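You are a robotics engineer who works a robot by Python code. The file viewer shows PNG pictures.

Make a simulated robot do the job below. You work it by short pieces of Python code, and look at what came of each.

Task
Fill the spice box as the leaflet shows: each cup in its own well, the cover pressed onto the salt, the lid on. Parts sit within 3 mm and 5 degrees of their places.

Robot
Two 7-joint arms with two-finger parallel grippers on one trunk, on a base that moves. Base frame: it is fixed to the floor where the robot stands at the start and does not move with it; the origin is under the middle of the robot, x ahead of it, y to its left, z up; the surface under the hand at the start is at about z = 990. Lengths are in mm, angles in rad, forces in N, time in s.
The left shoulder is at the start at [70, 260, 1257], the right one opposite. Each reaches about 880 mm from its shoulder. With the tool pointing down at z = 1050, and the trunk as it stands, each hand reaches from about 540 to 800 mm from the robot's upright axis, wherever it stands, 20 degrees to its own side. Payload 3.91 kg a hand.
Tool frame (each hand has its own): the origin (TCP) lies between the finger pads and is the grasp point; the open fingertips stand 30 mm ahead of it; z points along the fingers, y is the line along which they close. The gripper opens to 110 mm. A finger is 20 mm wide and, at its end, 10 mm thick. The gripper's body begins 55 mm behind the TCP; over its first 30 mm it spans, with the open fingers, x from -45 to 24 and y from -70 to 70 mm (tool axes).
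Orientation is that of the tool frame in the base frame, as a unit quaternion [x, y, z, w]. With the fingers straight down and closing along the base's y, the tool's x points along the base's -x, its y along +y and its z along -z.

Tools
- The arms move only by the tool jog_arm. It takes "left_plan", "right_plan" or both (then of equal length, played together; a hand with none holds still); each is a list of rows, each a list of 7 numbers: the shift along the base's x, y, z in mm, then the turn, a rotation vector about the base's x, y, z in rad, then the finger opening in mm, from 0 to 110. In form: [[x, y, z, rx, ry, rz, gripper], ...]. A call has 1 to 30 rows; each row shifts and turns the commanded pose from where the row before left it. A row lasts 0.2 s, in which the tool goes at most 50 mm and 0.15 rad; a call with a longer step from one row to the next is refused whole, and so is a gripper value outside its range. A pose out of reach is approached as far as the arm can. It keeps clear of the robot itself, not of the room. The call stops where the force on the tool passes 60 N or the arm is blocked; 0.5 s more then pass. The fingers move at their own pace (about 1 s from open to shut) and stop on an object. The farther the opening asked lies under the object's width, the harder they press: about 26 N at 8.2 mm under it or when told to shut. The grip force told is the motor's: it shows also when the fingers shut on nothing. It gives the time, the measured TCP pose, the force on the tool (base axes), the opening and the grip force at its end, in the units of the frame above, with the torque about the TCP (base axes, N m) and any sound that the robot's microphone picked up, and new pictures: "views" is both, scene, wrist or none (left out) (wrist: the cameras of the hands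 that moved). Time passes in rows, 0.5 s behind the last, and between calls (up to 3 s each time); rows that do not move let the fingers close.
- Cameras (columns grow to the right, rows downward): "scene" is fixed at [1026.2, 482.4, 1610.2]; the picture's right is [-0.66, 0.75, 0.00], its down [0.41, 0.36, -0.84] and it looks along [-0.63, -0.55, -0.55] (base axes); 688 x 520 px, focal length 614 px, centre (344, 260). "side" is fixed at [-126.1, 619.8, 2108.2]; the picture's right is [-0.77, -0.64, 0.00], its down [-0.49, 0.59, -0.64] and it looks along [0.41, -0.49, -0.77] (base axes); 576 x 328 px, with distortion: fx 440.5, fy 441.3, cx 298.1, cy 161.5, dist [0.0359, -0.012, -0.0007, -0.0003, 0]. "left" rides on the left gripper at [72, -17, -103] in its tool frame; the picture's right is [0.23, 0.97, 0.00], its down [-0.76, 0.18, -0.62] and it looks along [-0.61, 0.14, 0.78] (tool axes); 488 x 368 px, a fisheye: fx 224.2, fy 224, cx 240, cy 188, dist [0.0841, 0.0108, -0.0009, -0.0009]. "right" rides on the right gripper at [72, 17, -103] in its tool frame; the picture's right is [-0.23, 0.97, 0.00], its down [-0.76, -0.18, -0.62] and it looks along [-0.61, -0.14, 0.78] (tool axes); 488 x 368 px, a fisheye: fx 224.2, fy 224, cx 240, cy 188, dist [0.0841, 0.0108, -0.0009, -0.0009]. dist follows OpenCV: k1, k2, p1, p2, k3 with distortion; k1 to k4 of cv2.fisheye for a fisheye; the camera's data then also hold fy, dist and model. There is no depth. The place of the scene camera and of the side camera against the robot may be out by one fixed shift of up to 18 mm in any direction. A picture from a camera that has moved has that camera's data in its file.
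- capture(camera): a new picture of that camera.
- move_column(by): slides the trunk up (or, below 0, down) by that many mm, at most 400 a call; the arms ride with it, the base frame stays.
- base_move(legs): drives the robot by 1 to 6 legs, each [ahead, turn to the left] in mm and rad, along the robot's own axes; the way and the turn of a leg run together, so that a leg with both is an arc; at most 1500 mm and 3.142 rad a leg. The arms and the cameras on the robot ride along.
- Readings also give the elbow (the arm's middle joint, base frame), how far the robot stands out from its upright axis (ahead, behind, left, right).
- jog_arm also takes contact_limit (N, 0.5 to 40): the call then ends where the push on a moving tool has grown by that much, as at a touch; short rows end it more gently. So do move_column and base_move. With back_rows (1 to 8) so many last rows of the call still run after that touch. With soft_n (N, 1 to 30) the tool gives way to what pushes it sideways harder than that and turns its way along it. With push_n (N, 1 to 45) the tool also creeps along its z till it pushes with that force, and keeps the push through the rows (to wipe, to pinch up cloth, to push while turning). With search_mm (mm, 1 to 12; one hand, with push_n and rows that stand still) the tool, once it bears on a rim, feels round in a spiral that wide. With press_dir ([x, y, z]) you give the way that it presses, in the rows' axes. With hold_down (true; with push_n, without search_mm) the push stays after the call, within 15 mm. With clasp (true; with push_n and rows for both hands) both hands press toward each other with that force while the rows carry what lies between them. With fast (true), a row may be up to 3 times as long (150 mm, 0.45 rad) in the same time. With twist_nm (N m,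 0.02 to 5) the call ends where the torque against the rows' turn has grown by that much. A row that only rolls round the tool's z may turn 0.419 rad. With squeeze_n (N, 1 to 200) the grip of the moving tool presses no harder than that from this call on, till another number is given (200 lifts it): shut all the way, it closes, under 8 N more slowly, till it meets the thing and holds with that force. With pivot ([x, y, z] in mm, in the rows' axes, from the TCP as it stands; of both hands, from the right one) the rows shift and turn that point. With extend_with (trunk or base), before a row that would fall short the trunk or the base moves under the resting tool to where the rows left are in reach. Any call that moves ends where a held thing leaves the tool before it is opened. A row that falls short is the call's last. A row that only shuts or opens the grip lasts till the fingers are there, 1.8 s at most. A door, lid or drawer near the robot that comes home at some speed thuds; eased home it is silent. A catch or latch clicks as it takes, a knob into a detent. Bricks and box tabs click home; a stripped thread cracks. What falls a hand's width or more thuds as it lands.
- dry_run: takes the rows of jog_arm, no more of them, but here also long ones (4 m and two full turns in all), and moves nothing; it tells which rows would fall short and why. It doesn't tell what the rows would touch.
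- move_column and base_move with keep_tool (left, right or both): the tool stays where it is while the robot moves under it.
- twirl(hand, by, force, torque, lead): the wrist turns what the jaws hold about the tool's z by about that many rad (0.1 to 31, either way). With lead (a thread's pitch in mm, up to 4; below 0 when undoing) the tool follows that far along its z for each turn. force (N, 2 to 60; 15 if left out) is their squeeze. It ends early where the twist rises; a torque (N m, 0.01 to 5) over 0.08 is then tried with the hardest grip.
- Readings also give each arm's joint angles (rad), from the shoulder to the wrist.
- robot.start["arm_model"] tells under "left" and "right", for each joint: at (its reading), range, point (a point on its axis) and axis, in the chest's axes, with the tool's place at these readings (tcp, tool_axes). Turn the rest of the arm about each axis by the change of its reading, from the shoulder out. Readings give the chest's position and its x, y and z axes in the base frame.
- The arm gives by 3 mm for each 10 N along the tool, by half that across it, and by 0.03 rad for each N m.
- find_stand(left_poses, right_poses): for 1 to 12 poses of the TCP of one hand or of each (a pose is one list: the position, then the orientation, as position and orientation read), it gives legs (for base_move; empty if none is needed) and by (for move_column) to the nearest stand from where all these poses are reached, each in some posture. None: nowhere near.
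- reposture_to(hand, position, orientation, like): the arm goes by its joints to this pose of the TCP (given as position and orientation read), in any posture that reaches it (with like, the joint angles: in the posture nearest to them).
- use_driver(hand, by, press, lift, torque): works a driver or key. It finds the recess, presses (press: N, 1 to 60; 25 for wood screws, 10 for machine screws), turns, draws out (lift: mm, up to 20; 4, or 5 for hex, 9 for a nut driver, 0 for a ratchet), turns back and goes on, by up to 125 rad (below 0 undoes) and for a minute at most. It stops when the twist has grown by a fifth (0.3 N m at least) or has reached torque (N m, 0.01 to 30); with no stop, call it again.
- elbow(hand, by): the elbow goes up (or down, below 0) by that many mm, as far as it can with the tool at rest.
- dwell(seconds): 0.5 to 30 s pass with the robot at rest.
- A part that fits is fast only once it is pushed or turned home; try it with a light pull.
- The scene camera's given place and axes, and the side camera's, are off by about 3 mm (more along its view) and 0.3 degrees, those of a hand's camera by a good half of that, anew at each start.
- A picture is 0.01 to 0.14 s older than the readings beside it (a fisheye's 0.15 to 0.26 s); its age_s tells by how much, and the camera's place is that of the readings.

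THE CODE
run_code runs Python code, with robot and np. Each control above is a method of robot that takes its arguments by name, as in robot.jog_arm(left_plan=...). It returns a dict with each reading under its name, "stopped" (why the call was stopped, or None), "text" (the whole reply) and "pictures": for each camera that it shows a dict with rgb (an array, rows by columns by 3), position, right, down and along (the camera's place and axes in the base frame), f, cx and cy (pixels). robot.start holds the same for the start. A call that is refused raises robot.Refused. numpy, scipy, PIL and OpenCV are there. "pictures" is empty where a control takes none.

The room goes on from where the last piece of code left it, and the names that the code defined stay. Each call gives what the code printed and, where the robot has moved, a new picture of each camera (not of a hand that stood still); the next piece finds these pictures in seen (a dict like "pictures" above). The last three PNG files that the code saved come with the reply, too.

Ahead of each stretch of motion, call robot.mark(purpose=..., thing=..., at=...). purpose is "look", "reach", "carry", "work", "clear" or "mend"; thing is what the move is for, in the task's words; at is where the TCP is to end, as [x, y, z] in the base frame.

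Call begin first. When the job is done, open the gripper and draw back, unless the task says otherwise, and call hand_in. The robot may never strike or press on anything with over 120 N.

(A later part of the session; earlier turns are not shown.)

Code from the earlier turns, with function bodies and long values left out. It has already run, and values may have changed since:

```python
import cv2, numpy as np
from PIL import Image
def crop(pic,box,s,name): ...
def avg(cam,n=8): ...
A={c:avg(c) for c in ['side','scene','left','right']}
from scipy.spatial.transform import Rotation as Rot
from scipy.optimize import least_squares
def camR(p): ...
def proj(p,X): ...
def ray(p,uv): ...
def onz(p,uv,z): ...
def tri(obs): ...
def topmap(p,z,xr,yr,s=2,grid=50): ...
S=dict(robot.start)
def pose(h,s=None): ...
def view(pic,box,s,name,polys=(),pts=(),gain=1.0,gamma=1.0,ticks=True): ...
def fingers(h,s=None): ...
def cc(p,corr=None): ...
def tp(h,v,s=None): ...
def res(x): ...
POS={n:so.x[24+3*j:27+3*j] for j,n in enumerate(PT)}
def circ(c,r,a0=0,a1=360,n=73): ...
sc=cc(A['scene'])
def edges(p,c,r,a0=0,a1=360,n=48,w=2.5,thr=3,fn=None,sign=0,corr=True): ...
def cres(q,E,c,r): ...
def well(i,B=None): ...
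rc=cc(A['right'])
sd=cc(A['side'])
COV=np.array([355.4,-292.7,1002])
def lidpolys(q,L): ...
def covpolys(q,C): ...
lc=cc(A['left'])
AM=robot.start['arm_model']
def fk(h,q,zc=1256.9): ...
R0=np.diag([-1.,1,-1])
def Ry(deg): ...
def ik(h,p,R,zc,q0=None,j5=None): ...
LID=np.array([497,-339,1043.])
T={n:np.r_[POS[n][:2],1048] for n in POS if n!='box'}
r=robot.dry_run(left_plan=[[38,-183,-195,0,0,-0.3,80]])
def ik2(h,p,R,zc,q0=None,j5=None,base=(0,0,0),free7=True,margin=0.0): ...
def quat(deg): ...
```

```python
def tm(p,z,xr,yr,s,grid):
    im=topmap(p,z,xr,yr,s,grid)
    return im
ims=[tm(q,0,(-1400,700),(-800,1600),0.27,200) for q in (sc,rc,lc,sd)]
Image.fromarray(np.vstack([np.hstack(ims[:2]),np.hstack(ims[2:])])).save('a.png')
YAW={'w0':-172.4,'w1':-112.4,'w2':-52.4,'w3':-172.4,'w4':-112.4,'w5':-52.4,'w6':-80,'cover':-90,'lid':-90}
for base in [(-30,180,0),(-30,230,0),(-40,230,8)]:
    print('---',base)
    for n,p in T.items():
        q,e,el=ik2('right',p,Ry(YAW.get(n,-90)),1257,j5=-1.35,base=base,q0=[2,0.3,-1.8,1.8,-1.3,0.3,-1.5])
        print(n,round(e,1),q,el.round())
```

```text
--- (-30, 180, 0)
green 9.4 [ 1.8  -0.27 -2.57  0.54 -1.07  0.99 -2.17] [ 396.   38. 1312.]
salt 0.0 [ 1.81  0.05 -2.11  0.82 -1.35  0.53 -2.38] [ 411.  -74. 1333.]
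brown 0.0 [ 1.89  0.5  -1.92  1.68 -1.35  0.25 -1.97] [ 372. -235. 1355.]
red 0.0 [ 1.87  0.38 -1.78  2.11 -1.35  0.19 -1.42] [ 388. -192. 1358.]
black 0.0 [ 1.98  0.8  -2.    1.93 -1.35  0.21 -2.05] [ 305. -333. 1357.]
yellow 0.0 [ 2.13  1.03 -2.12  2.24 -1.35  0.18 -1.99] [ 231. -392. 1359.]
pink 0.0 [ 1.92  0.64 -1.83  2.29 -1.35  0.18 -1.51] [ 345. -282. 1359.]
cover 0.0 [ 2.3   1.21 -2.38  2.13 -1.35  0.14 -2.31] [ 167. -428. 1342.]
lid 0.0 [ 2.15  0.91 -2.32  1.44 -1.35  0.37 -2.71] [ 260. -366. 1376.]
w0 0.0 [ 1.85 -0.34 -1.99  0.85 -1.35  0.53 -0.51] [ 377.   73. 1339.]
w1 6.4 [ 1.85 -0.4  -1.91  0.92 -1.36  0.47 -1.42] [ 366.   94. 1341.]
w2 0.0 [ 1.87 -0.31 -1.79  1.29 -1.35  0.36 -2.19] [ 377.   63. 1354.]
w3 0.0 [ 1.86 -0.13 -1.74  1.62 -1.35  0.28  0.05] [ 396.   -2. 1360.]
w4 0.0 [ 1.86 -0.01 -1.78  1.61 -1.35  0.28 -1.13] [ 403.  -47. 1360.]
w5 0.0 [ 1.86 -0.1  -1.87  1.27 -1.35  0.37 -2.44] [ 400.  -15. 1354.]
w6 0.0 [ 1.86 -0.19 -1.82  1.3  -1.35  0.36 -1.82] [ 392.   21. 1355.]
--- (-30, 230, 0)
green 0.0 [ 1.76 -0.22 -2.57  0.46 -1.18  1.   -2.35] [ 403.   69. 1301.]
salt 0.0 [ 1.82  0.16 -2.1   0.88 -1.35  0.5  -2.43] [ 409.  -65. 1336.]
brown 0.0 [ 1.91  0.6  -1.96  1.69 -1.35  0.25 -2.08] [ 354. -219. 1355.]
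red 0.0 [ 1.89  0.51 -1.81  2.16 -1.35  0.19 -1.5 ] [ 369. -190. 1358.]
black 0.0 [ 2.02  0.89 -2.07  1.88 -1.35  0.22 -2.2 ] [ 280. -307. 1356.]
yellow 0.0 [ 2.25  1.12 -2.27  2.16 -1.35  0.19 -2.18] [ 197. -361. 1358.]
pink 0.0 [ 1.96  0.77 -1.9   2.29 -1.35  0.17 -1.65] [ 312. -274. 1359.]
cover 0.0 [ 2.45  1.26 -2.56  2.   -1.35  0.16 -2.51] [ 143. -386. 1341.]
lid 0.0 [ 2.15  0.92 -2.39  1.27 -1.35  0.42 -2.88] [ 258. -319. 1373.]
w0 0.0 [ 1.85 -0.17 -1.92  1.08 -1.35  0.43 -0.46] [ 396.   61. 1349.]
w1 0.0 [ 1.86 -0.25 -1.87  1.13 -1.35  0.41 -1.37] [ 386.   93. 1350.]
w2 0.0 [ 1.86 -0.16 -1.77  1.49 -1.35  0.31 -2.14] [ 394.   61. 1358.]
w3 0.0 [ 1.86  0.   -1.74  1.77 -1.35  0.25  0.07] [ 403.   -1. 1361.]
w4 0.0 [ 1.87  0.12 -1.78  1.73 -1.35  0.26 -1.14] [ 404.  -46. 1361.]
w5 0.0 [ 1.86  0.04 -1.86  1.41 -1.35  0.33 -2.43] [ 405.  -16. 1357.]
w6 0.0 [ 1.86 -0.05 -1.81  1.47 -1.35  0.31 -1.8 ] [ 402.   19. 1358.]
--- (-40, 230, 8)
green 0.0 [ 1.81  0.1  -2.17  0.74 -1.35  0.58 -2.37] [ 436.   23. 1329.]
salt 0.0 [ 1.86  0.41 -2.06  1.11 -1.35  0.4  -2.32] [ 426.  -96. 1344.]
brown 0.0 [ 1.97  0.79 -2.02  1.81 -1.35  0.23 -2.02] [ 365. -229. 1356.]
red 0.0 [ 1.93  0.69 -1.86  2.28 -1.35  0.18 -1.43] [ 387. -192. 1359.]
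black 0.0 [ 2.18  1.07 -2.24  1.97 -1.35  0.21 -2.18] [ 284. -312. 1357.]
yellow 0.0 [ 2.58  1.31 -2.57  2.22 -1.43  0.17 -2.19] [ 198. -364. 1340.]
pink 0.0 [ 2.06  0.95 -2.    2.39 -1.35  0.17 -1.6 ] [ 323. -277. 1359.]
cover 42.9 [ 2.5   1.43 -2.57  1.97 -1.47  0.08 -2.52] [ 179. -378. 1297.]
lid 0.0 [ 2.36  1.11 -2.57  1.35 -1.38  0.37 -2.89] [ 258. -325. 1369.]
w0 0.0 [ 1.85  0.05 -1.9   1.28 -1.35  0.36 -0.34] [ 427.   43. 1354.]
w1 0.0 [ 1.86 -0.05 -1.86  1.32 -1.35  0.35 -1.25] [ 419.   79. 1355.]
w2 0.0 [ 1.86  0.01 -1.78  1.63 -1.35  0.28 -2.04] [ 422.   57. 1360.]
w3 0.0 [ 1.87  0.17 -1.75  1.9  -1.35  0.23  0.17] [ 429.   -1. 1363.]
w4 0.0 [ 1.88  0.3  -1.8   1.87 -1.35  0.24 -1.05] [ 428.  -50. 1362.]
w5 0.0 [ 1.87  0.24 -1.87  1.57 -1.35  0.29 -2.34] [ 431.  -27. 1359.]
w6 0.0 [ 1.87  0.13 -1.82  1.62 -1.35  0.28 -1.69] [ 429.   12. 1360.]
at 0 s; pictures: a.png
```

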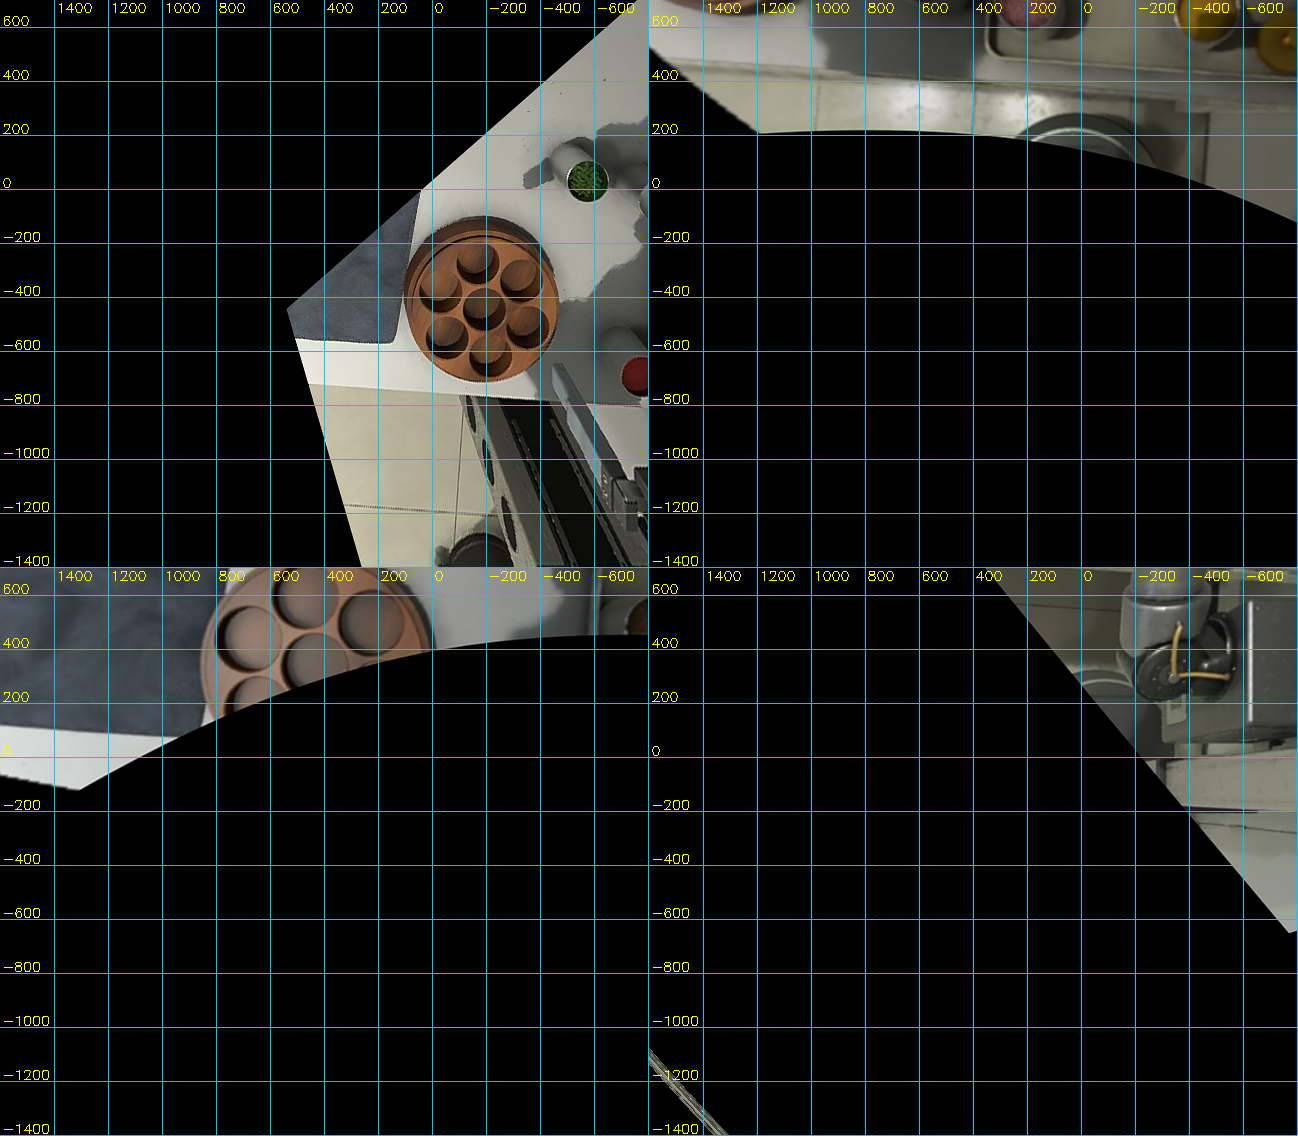

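```python
print(onz(lc,[(400,250),(487,153),(445,333)],990))
for base in [(10,280,-6),(10,290,-8)]:
    print('---',base)
    for n,p in T.items():
        q,e,el=ik2('right',p,Ry(YAW.get(n,-90)),1257,j5=-1.35,base=base,q0=[2,0.3,-1.8,1.8,-1.3,0.3,-1.5])
        print(n,round(e,1),q,el.round())
for p in [(430,300,1242),(450,330,1242),(400,300,1242)]:
    print(p,ik2('left',p,Ry(10),1257,j5=-1.4))
view(A['left'],(340,100,488,368),4,'a.png',gamma=0.8)
```

```text
[[ 932.73  793.14  990.  ]
 [ 557.1   810.8   990.  ]
 [2328.51 2991.43  990.  ]]
--- (10, 280, -6)
green 0.0 [ 1.79 -0.14 -2.19  0.64 -1.35  0.65 -2.47] [ 424.   51. 1322.]
salt 0.0 [ 1.83  0.19 -2.04  1.01 -1.35  0.44 -2.43] [ 413.  -69. 1341.]
brown 0.0 [ 1.91  0.6  -1.95  1.73 -1.35  0.25 -2.14] [ 344. -208. 1355.]
red 0.0 [ 1.89  0.54 -1.8   2.24 -1.35  0.18 -1.56] [ 357. -187. 1359.]
black 0.0 [ 2.02  0.88 -2.07  1.86 -1.35  0.22 -2.31] [ 264. -285. 1356.]
yellow 0.0 [ 2.24  1.12 -2.28  2.11 -1.35  0.19 -2.34] [ 175. -331. 1358.]
pink 0.0 [ 1.98  0.8  -1.91  2.32 -1.35  0.17 -1.76] [ 289. -265. 1359.]
cover 0.0 [ 2.37  1.24 -2.49  1.91 -1.35  0.17 -2.67] [ 130. -348. 1341.]
lid 0.0 [ 2.09  0.86 -2.37  1.16 -1.35  0.46 -3.02] [ 262. -282. 1370.]
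w0 0.0 [ 1.86 -0.12 -1.84  1.3  -1.35  0.35 -0.39] [ 417.   49. 1354.]
w1 0.0 [ 1.86 -0.2  -1.8   1.36 -1.35  0.34 -1.28] [ 412.   83. 1356.]
w2 0.0 [ 1.87 -0.14 -1.72  1.68 -1.35  0.27 -2.08] [ 414.   58. 1361.]
w3 0.0 [ 1.86  0.02 -1.7   1.93 -1.35  0.23  0.11] [ 416.   -1. 1363.]
w4 0.0 [ 1.87  0.14 -1.75  1.88 -1.35  0.24 -1.12] [ 411.  -47. 1362.]
w5 0.0 [ 1.86  0.07 -1.81  1.57 -1.35  0.29 -2.4 ] [ 416.  -20. 1359.]
w6 0.0 [ 1.86 -0.02 -1.76  1.65 -1.35  0.28 -1.75] [ 417.   15. 1360.]
--- (10, 290, -8)
green 0.0 [ 1.77 -0.22 -2.31  0.5  -1.34  0.78 -2.54] [ 414.   77. 1309.]
salt 0.0 [ 1.83  0.13 -2.07  0.93 -1.35  0.48 -2.49] [ 406.  -52. 1338.]
brown 0.0 [ 1.9   0.56 -1.94  1.68 -1.35  0.25 -2.19] [ 335. -199. 1355.]
red 0.0 [ 1.89  0.52 -1.81  2.2  -1.35  0.18 -1.61] [ 345. -184. 1359.]
black 0.0 [ 1.99  0.84 -2.06  1.81 -1.35  0.23 -2.36] [ 257. -275. 1356.]
yellow 0.0 [ 2.19  1.08 -2.24  2.05 -1.35  0.2  -2.39] [ 169. -321. 1357.]
pink 0.0 [ 1.97  0.78 -1.91  2.27 -1.35  0.18 -1.82] [ 276. -259. 1359.]
cover 0.0 [ 2.27  1.2  -2.4   1.85 -1.35  0.18 -2.71] [ 127. -338. 1340.]
lid 0.0 [ 2.04  0.79 -2.36  1.06 -1.35  0.5  -3.08] [ 266. -265. 1366.]
w0 0.0 [ 1.86 -0.14 -1.85  1.27 -1.35  0.36 -0.43] [ 408.   55. 1354.]
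w1 0.0 [ 1.86 -0.22 -1.8   1.34 -1.35  0.34 -1.32] [ 404.   86. 1355.]
w2 0.0 [ 1.87 -0.15 -1.72  1.67 -1.35  0.27 -2.11] [ 406.   60. 1360.]
w3 0.0 [ 1.86  0.01 -1.7   1.92 -1.35  0.23  0.07] [ 406.   -1. 1363.]
w4 0.0 [ 1.87  0.12 -1.75  1.85 -1.35  0.24 -1.16] [ 401.  -45. 1362.]
w5 0.0 [ 1.86  0.04 -1.82  1.54 -1.35  0.3  -2.45] [ 406.  -15. 1359.]
w6 0.0 [ 1.86 -0.04 -1.76  1.62 -1.35  0.28 -1.79] [ 408.   18. 1360.]
(430, 300, 1242) (array([ 2.53,  0.69, -2.08,  2.04, -1.4 ,  0.7 ,  2.96]), np.float64(2.006766273592409e-05), array([ 258.08,  480.35, 1501.7 ]))
(450, 330, 1242) (array([ 2.56,  0.7 , -2.2 ,  1.94, -1.4 ,  0.69,  2.81]), np.float64(1.7383004058773753e-05), array([ 253.72,  483.05, 1502.58]))
(400, 300, 1242) (array([ 2.57,  0.74, -2.04,  2.16, -1.4 ,  0.72,  3.05]), np.float64(2.2350190042198732e-05), array([ 243.23,  494.43, 1499.59]))
at 0 s; pictures: a.png
```

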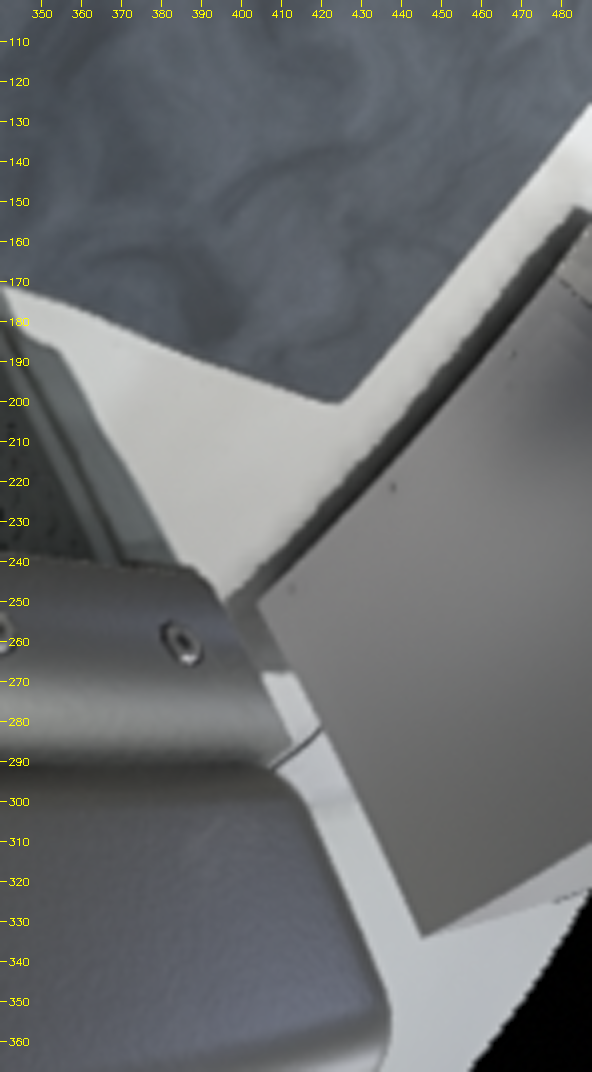

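```python
def upd(r):
    for k,v in r.items():
        if k not in('pictures','text'): S[k]=v
    return r
def yawof(R): 
    M=R@R0.T;y=np.degrees(np.arctan2(M[1,0],M[0,0]));return y-360 if y>100 else y
def status(h='right'):
    p,R=pose(h)
    print('t',S['clock'],'stop',S['stopped'],'| p',p,'yaw %.1f'%yawof(R),'zaxis',(R[:2,2]*1000).round(1),'| w',S[h+'_gripper_width'],'gf',S[h+'_grip_force'],'F',S[h+'_force'],'T',S[h+'_wrist_torque'],'\n   elbow',S[h+'_elbow'],'q',S[h+'_joint angles'],'chest',S.get('chest position'))
def plan(h,wps,yaw=None,grip=None,g0=None,v=190,blend=40,span=(0,1),gspan=(0,0.7),wmax=0.65,minrows=2,acc=420):
    p0,Rs=pose(h);y0=yawof(Rs);yaw=y0 if yaw is None else yaw
    P_=[p0]+[np.array(w,float) for w in wps];pts=[P_[0]]
    for i in range(1,len(P_)-1):
        a,b,c=P_[i-1],P_[i],P_[i+1];la,lc_=np.linalg.norm(a-b),np.linalg.norm(c-b)
        bl=blend[i-1] if np.ndim(blend) else blend
        ba,bc=(bl if np.ndim(bl) else (bl,bl))
        s=b+(a-b)/la*min(ba,la*(1 if i==1 else .5));e=b+(c-b)/lc_*min(bc,lc_*(1 if i==len(P_)-2 else .5))
        for t in np.linspace(0,1,20): pts.append((1-t)**2*s+2*t*(1-t)*b+t*t*e)
    pts.append(P_[-1]);pts=np.array(pts);L=np.r_[0,np.cumsum(np.linalg.norm(np.diff(pts,axis=0),axis=1))]
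    ta=min(v/acc,np.sqrt(max(L[-1],1e-3)/acc));Tt=max(L[-1],1e-3)/(acc*ta)+ta
    n=max(minrows,int(np.ceil(Tt/0.2)))
    tilt=Rot.from_matrix(Rs@Ry(y0).T).as_rotvec()
    def trap(t,k):
        t=np.clip(t,0,1);vm=1/(1-k)
        return np.where(t<k,vm*t*t/(2*k),np.where(t>1-k,1-vm*(1-t)**2/(2*k),vm*(t-k/2)))
    while True:
        u=trap(np.arange(n+1)/n,min(ta/Tt,0.5))
        X=np.stack([np.interp(u*L[-1],L,pts[:,j]) for j in range(3)],-1)
        Y=y0+(yaw-y0)*trap((u-span[0])/(span[1]-span[0]),0.15)
        if np.radians(np.abs(np.diff(Y)).max())<=wmax*0.2: break
        n+=1
    RR=[Rot.from_rotvec(tilt*(1-a))*Rot.from_matrix(Ry(y)) for a,y in zip(u,Y)]
    g0=grip if g0 is None else g0
    G=g0+(grip-g0)*np.clip((u-gspan[0])/(gspan[1]-gspan[0]),0,1)
    return [[float(a) for a in np.r_[X[i+1]-X[i],(RR[i+1]*RR[i].inv()).as_rotvec(),G[i+1]]] for i in range(n)]
def run(h,rows,**kw):
    for i in range(0,len(rows),30):
        r=upd(robot.jog_arm(**{h+'_plan':rows[i:i+30]},**kw))
        if r['stopped']: break
    status(h)
    for l in r['text'].split('\n'):
        if not l.startswith(('left_','right_','clock','trunk','robot x','stands','chest')) or 'mean' in l: print('  >>',l)
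    return r
rows=plan('left',[(450,315,1250)],0,110)
print(len(rows),robot.dry_run(left_plan=rows)['text'])
robot.mark(purpose='clear',thing='spice box',at=[450,315,1250])
r=run('left',rows)
if not r['stopped']:
    robot.mark(purpose='reach',thing='salt cup',at=[350,96,1247])
    r=upd(robot.base_move(legs=[[0,np.radians(88)],[280,0],[0,np.radians(-94)]]));print(r['text'])
```

```text
8 every row is in reach
t 2.1 stop None | p [ 450.8  315.3 1251.3] yaw 0.0 zaxis [0. 0.] | w 109.7 gf 0.1 F [-0.1, -0.8, 0.2] T [0.02, 0.02, -0.01] 
   elbow [249.8, 471.6, 1515.8] q [2.59, 0.649, -2.231, 1.943, -1.346, 0.724, 2.679] chest [0.4, 0.5, 1256.7]
  >> left joints allow a turn about the tool's z of: [5.76, -0.349]
clock: 12.0
left_position: [502.6, 530.7, 1249.6]
left_orientation: [0.073, 0.997, -0.001, 0.0]
left_force: [0.2, 0.5, 0.0]
left_wrist_torque: [0.04, 0.0, 0.01]
left_gripper_width: 109.7
left_grip_force: 0.1
left_joint angles: [2.588, 0.651, -2.227, 1.943, -1.349, 0.724, 2.679]
left_elbow: [329.1, 709.4, 1515.0]
right_position: [343.4, 86.1, 1248.5]
right_orientation: [0.074, 0.997, 0.001, 0.001]
right_force: [0.6, 0.2, -0.8]
right_wrist_torque: [0.0, 0.0, 0.0]
right_gripper_width: 109.9
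right_grip_force: 0.1
right_joint angles: [2.442, 0.445, -1.695, 2.239, -1.237, 0.766, -2.833]
right_elbow: [251.0, -152.3, 1525.9]
trunk travel left (down, up): [-768.0, 172.0]
robot x, y, heading: [12.2, 281.7, -0.149]
stands out: [504.0, 284.0, 550.0, 459.0]
chest position: [10.6, 284.1, 1257.7]
chest axes: [[0.9892, -0.1467, -0.0001], [0.1467, 0.9892, -0.0006], [0.0002, 0.0006, 1.0]]
at 12 s; pictures: scene, right, left, side
```

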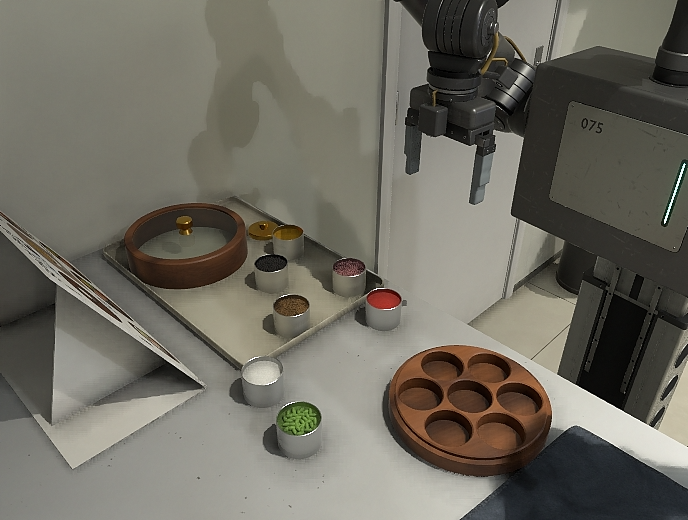

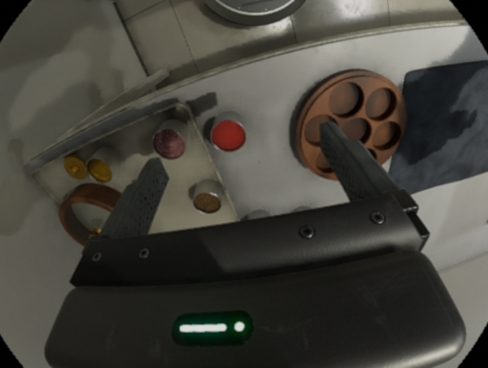

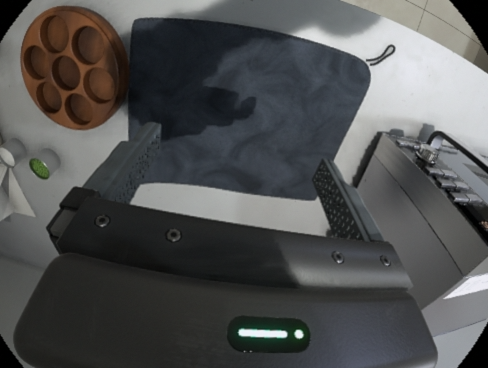

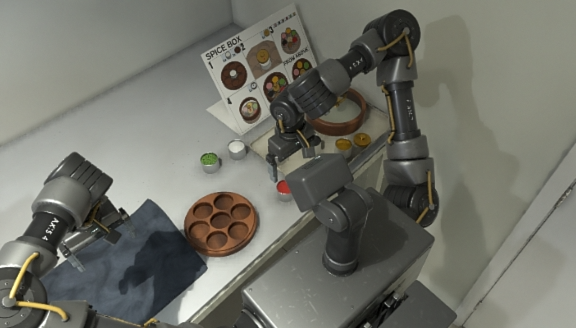

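```python
SH={}
def shot(name,cams=('scene','right'),n=4):
    d={}
    for c in cams:
        d[c]=avg(c,n);d[c]['cam']=c;d[c]['S']=dict(S)
    SH[name]=d;return d
for c in A: A[c]['S']=dict(robot.start)
SH['start']=A
shot('stand',('scene','right','left','side'),6)
tgt=np.r_[POS['salt'][:2],1092]
rows=plan('right',[tgt+[-25,6,45],tgt],-82,80,110,blend=80)
print(len(rows),robot.dry_run(right_plan=rows)['text'])
robot.mark(purpose='reach',thing='salt cup',at=[638.5,15.5,1044])
r=run('right',rows)
d=shot('presalt',('scene','right','side'))
q=cc(d['right'])
view(d['right'],(60,0,430,260),3.2,'a.png',[proj(q,circ(np.r_[POS[n][:2],1032],27.5)) for n in('salt','green')]+[proj(q,circ(np.r_[POS['brown'][:2],1036],27.5))],gamma=0.8)
```

```text
15 every row is in reach
t 16.0 stop None | p [ 638.1   16.3 1092.4] yaw -82.0 zaxis [ 1.5 -1.3] | w 80.3 gf 0.1 F [-0.4, 0.3, -0.8] T [0.02, 0.02, -0.02] 
   elbow [393.1, -41.9, 1385.5] q [1.972, 0.079, -2.279, 1.005, -1.203, 0.689, -2.519] chest [10.1, 283.0, 1256.6]
  >> right joints allow a turn about the tool's z of: [5.585, -0.698]
at 16 s; pictures: scene, right, side, a.png
```

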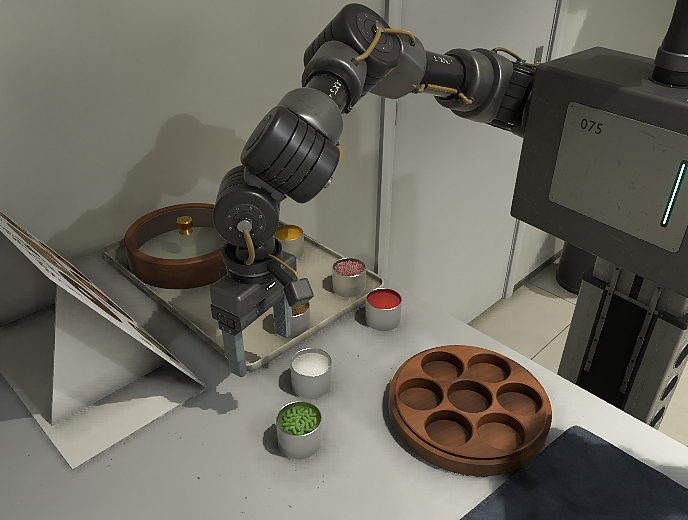

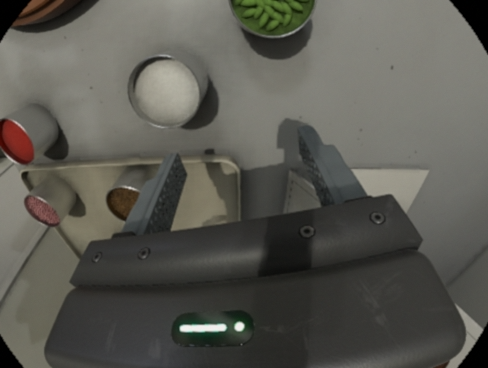

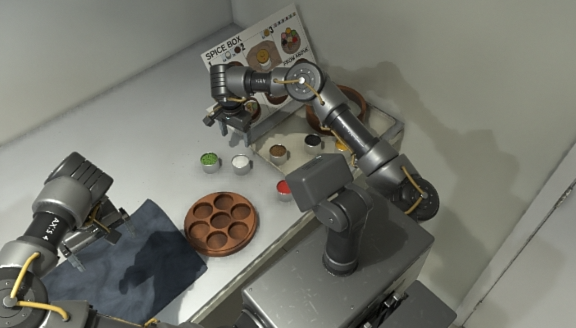

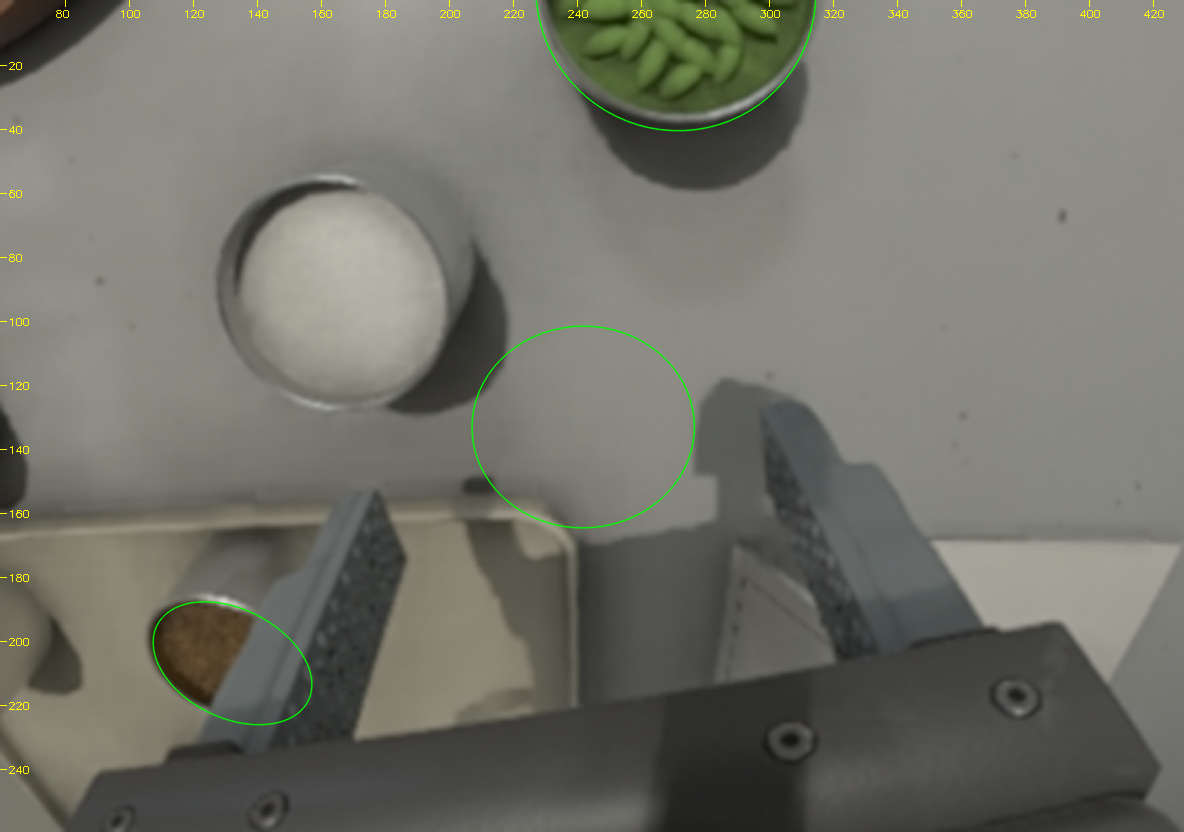

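```python
print(r['text'])
d2=shot('presalt2',('scene','right','side'))
df=np.abs(d2['scene']['f32']-SH['stand']['scene']['f32']).max(2)
Image.fromarray(np.clip(df*4,0,255).astype(np.uint8)).save('b.png')
print('still moving?',np.abs(d2['right']['f32']-d['right']['f32']).max(2)[40:140,115:225].max())
X,e=tri([(cc(d2['scene']),np.array((310.5,362))),(cc(d2['right']),np.array((163.5,91))),(cc(d2['side']),np.array((240,160)))]);print(X,e)
SALT=np.r_[onz(q,(163.5,91.5),1032)]
print(SALT)
a=view(d2['right'],(115,40,225,140),6,None,[proj(q,circ(SALT,27.5))],gamma=0.8)
b=view(d2['scene'],(275,340,345,400),10,None,[proj(sc,circ(SALT,27.5)),proj(sc,circ(SALT-[0,0,42],27.5))],gamma=0.8)
Image.fromarray(np.hstack([a,b])).save('a.png')
view(d2['scene'],(200,270,330,390),7,'c.png',[proj(sc,f) for f in fingers('right')],gamma=0.7)
```

```text
clock: 16.0
left_position: [502.5, 530.4, 1249.6]
left_orientation: [0.073, 0.997, 0.0, 0.0]
left_force: [0.5, -0.1, 0.1]
left_wrist_torque: [0.0, 0.01, 0.02]
left_gripper_width: 109.7
left_grip_force: 0.0
left_joint angles: [2.59, 0.649, -2.227, 1.941, -1.349, 0.726, 2.677]
left_elbow: [326.2, 711.7, 1515.3]
right_position: [638.1, 16.3, 1092.4]
right_orientation: [0.656, 0.755, 0.0, 0.001]
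right_force: [-0.4, 0.3, -0.8]
right_wrist_torque: [0.02, 0.02, -0.02]
right_gripper_width: 80.3
right_grip_force: 0.1
right_joint angles: [1.972, 0.079, -2.279, 1.005, -1.203, 0.689, -2.519]
right_elbow: [393.1, -41.9, 1385.5]
right joints allow a turn about the tool's z of: [5.585, -0.698]
trunk travel left (down, up): [-768.0, 172.0]
robot x, y, heading: [12.2, 281.7, -0.149]
stands out: [720.0, 284.0, 549.0, 349.0]
chest position: [10.1, 283.0, 1256.6]
chest axes: [[0.9893, -0.1459, -0.0002], [0.1459, 0.9893, -0.0001], [0.0002, 0.0001, 1.0]]
still moving? 8.75
[ 585.87   55.79 1035.32] [array([ 0.5, -0.3]), array([0.7, 3.3]), array([-0.6,  0.5])]
[ 584.64   57.21 1032.  ]
at 16 s; pictures: b.png, a.png, c.png
```

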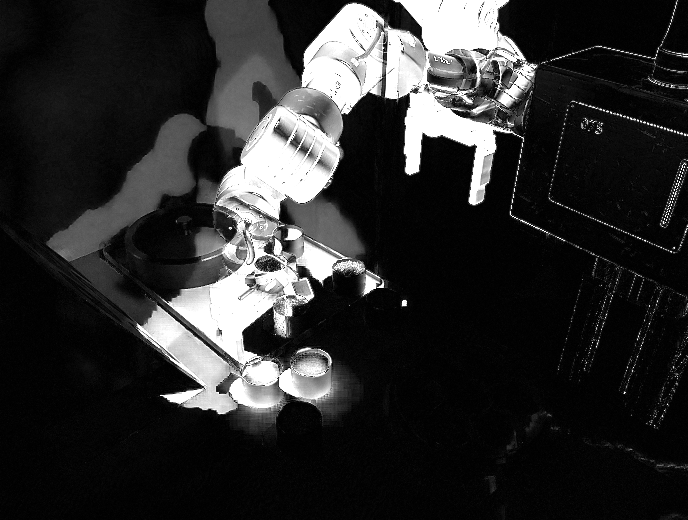

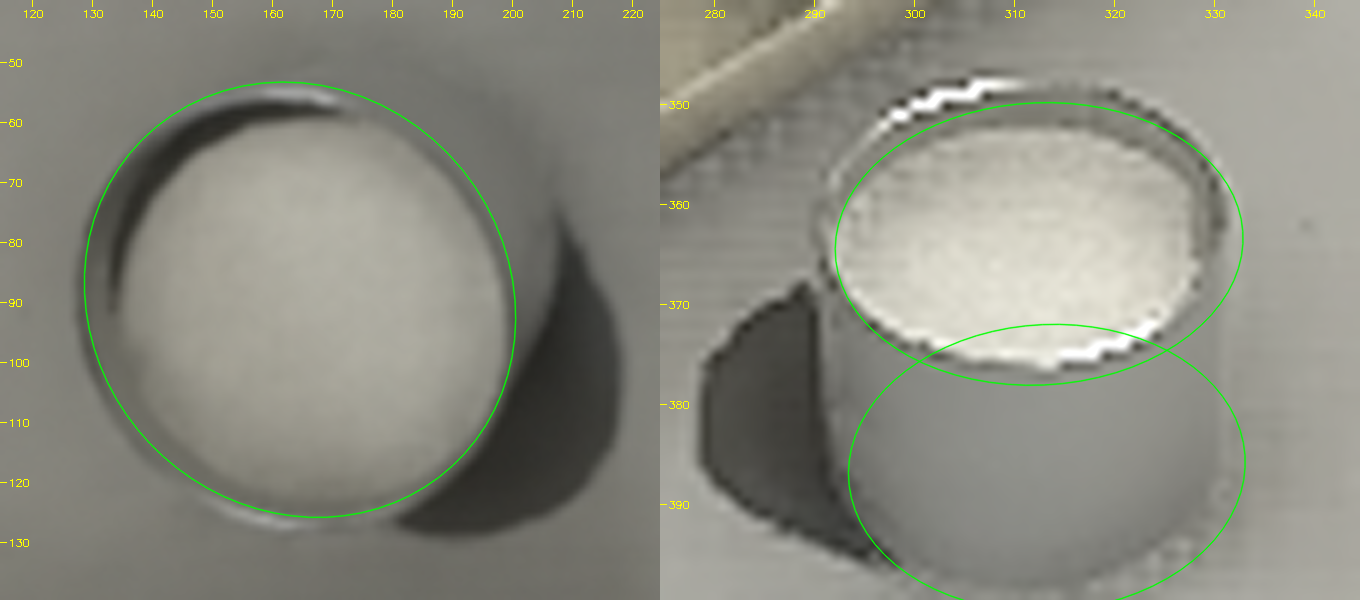

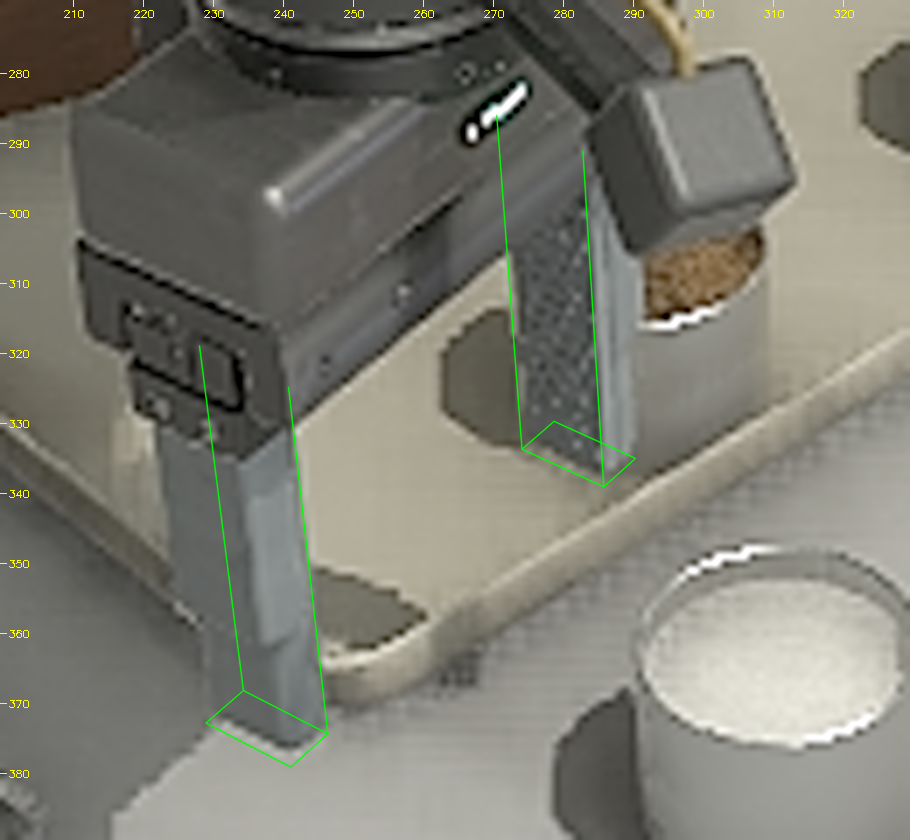

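```python
robot.mark(purpose='reach',thing='salt cup',at=[585.3,56,1044])
tgt=np.array([585.3,56,1073])
r=run('right',plan('right',[tgt+[0,0,17],tgt],-82,80,blend=[(30,17)]))
d=shot('presalt3')
q=cc(d['right'])
SALT=np.array([585.3,56,1032])
view(d['right'],(150,70,340,220),6,'a.png',[proj(q,circ(SALT,27.5))],gamma=0.8)
view(d['scene'],(250,280,370,410),7,'c.png',[proj(sc,f) for f in fingers('right')],gamma=0.7)
```

```text
t 17.4 stop None | p [ 584.9   55.4 1072.9] yaw -81.9 zaxis [-1.5  1.3] | w 80.3 gf 0.0 F [0.3, -0.1, -0.1] T [0.0, 0.01, 0.0] 
   elbow [383.7, -74.8, 1391.8] q [1.977, 0.178, -2.107, 1.365, -1.201, 0.485, -2.26] chest [10.2, 282.8, 1256.6]
  >> right joints allow a turn about the tool's z of: [5.236, -0.873]
at 17 s; pictures: scene, right, side, a.png, c.png
```

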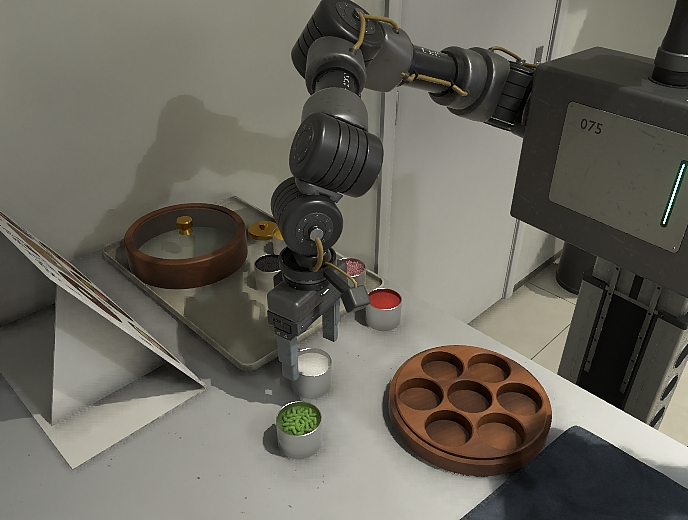

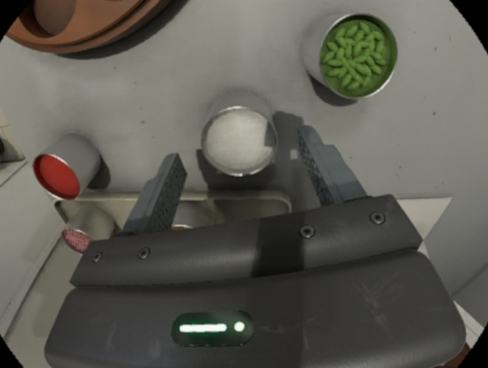

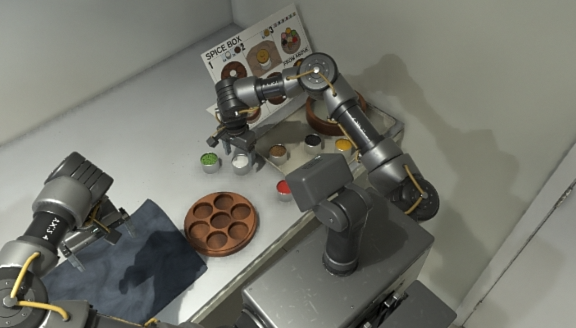

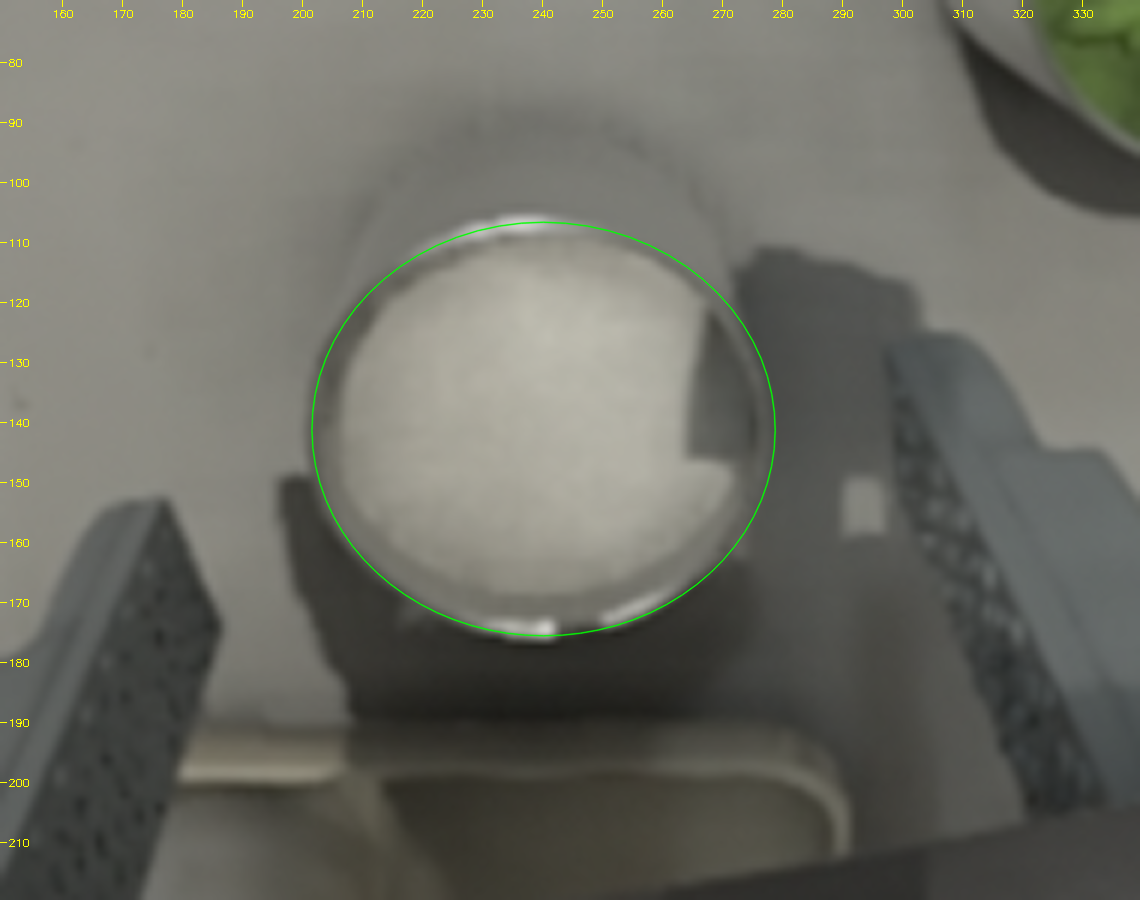

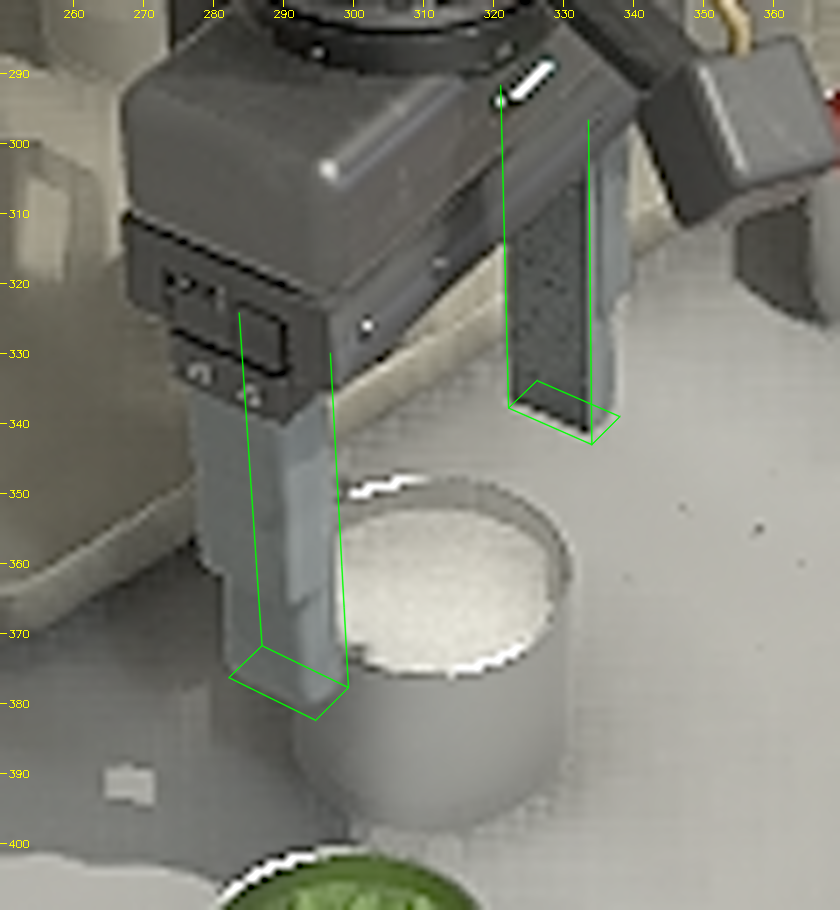

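```python
robot.mark(purpose='reach',thing='salt cup',at=[584.5,56,1044])
rows=plan('right',[(584.5,56,1044)],-82,72,80)+[[0,0,0,0,0,0,0]]
r=run('right',rows,squeeze_n=20)
d=shot('saltgrip')
q=cc(d['right'])
SALT=np.array([584.5,56,1032])
view(d['right'],(150,70,340,220),6,'a.png',[proj(q,circ(SALT,27.7)),proj(q,circ(SALT-[0,0,42],27.7))]+[proj(q,f) for f in fingers('right')],gamma=0.8)
```

```text
t 19.3 stop None | p [ 584.2   55.4 1044.2] yaw -81.9 zaxis [-1.5  1.3] | w 54.7 gf 11.9 F [-0.3, 0.2, 1.5] T [0.02, -0.02, 0.0] 
   elbow [390.4, -78.6, 1371.0] q [1.927, 0.178, -2.114, 1.368, -1.171, 0.44, -2.248] chest [10.0, 282.9, 1256.6]
  >> right joints allow a turn about the tool's z of: [5.236, -1.047]
at 19 s; pictures: scene, right, side, a.png
```

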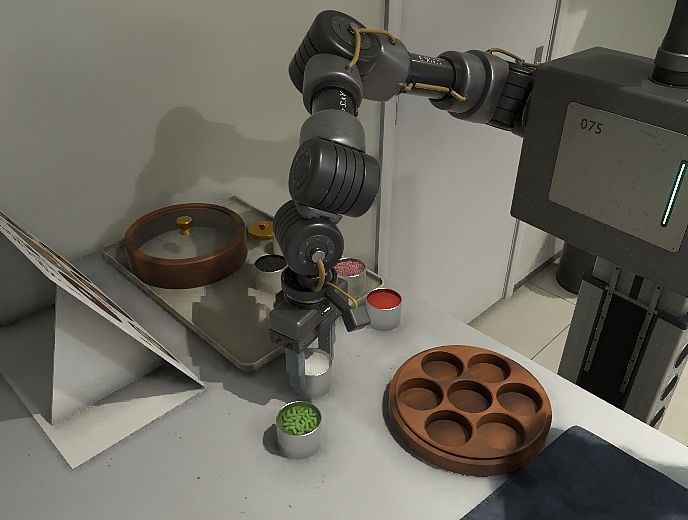

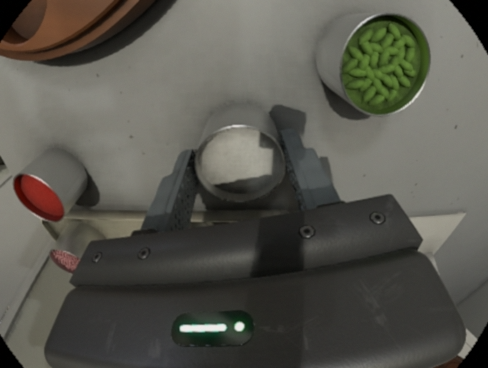

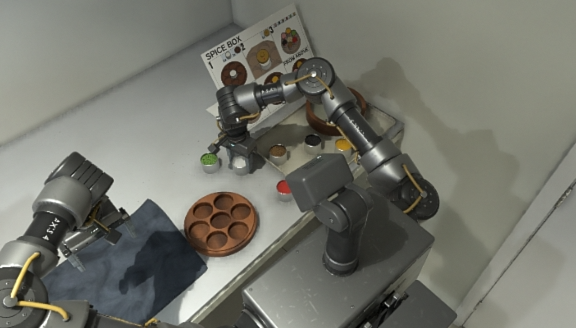

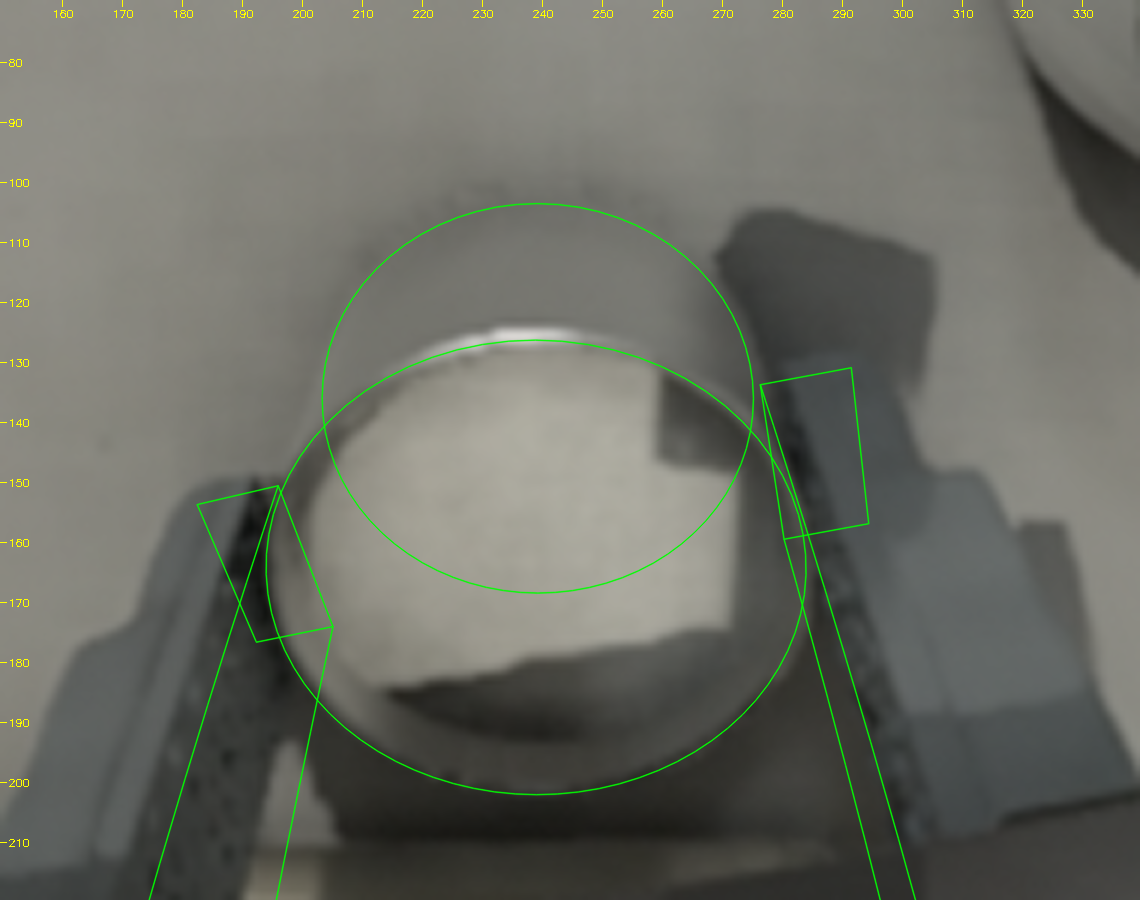

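```python
d=shot('saltgrip2')
w=well(6)
robot.mark(purpose='carry',thing='salt cup',at=[w[0],w[1],1054])
p,_=pose('right')
rows=plan('right',[(p[0],p[1],1110),(w[0],w[1],1110),(w[0],w[1],1084)],-82,0,blend=[(45,45),(45,26)],v=170)
r=run('right',rows)
d=shot('saltover',('scene','right','left'))
q=cc(d['right']);p,R=pose('right')
view(d['right'],(100,0,380,230),4.4,'a.png',[proj(q,circ(well(i),29)) for i in range(7)]+[proj(q,circ(p-[0,0,12],28)),proj(q,circ(p-[0,0,54],28))],gamma=0.8)
view(d['scene'],(410,310,540,440),8,'b.png',[proj(sc,circ(well(i),29)) for i in range(7)]+[proj(sc,circ(p-[0,0,12],28)),proj(sc,circ(p-[0,0,54],28))],gamma=0.8)
```

```text
t 21.9 stop None | p [ 482.7  242.2 1084. ] yaw -82.0 zaxis [ 0.2 -2.8] | w 55.3 gf 18.3 F [0.6, -0.5, -1.5] T [-0.02, 0.02, 0.0] 
   elbow [387.8, 26.0, 1413.5] q [2.021, -0.086, -1.892, 1.63, -1.183, 0.426, -1.703] chest [10.9, 283.4, 1257.3]
  >> right joints allow a turn about the tool's z of: [4.712, -1.396]
at 22 s; pictures: scene, right, side, a.png, b.png
```

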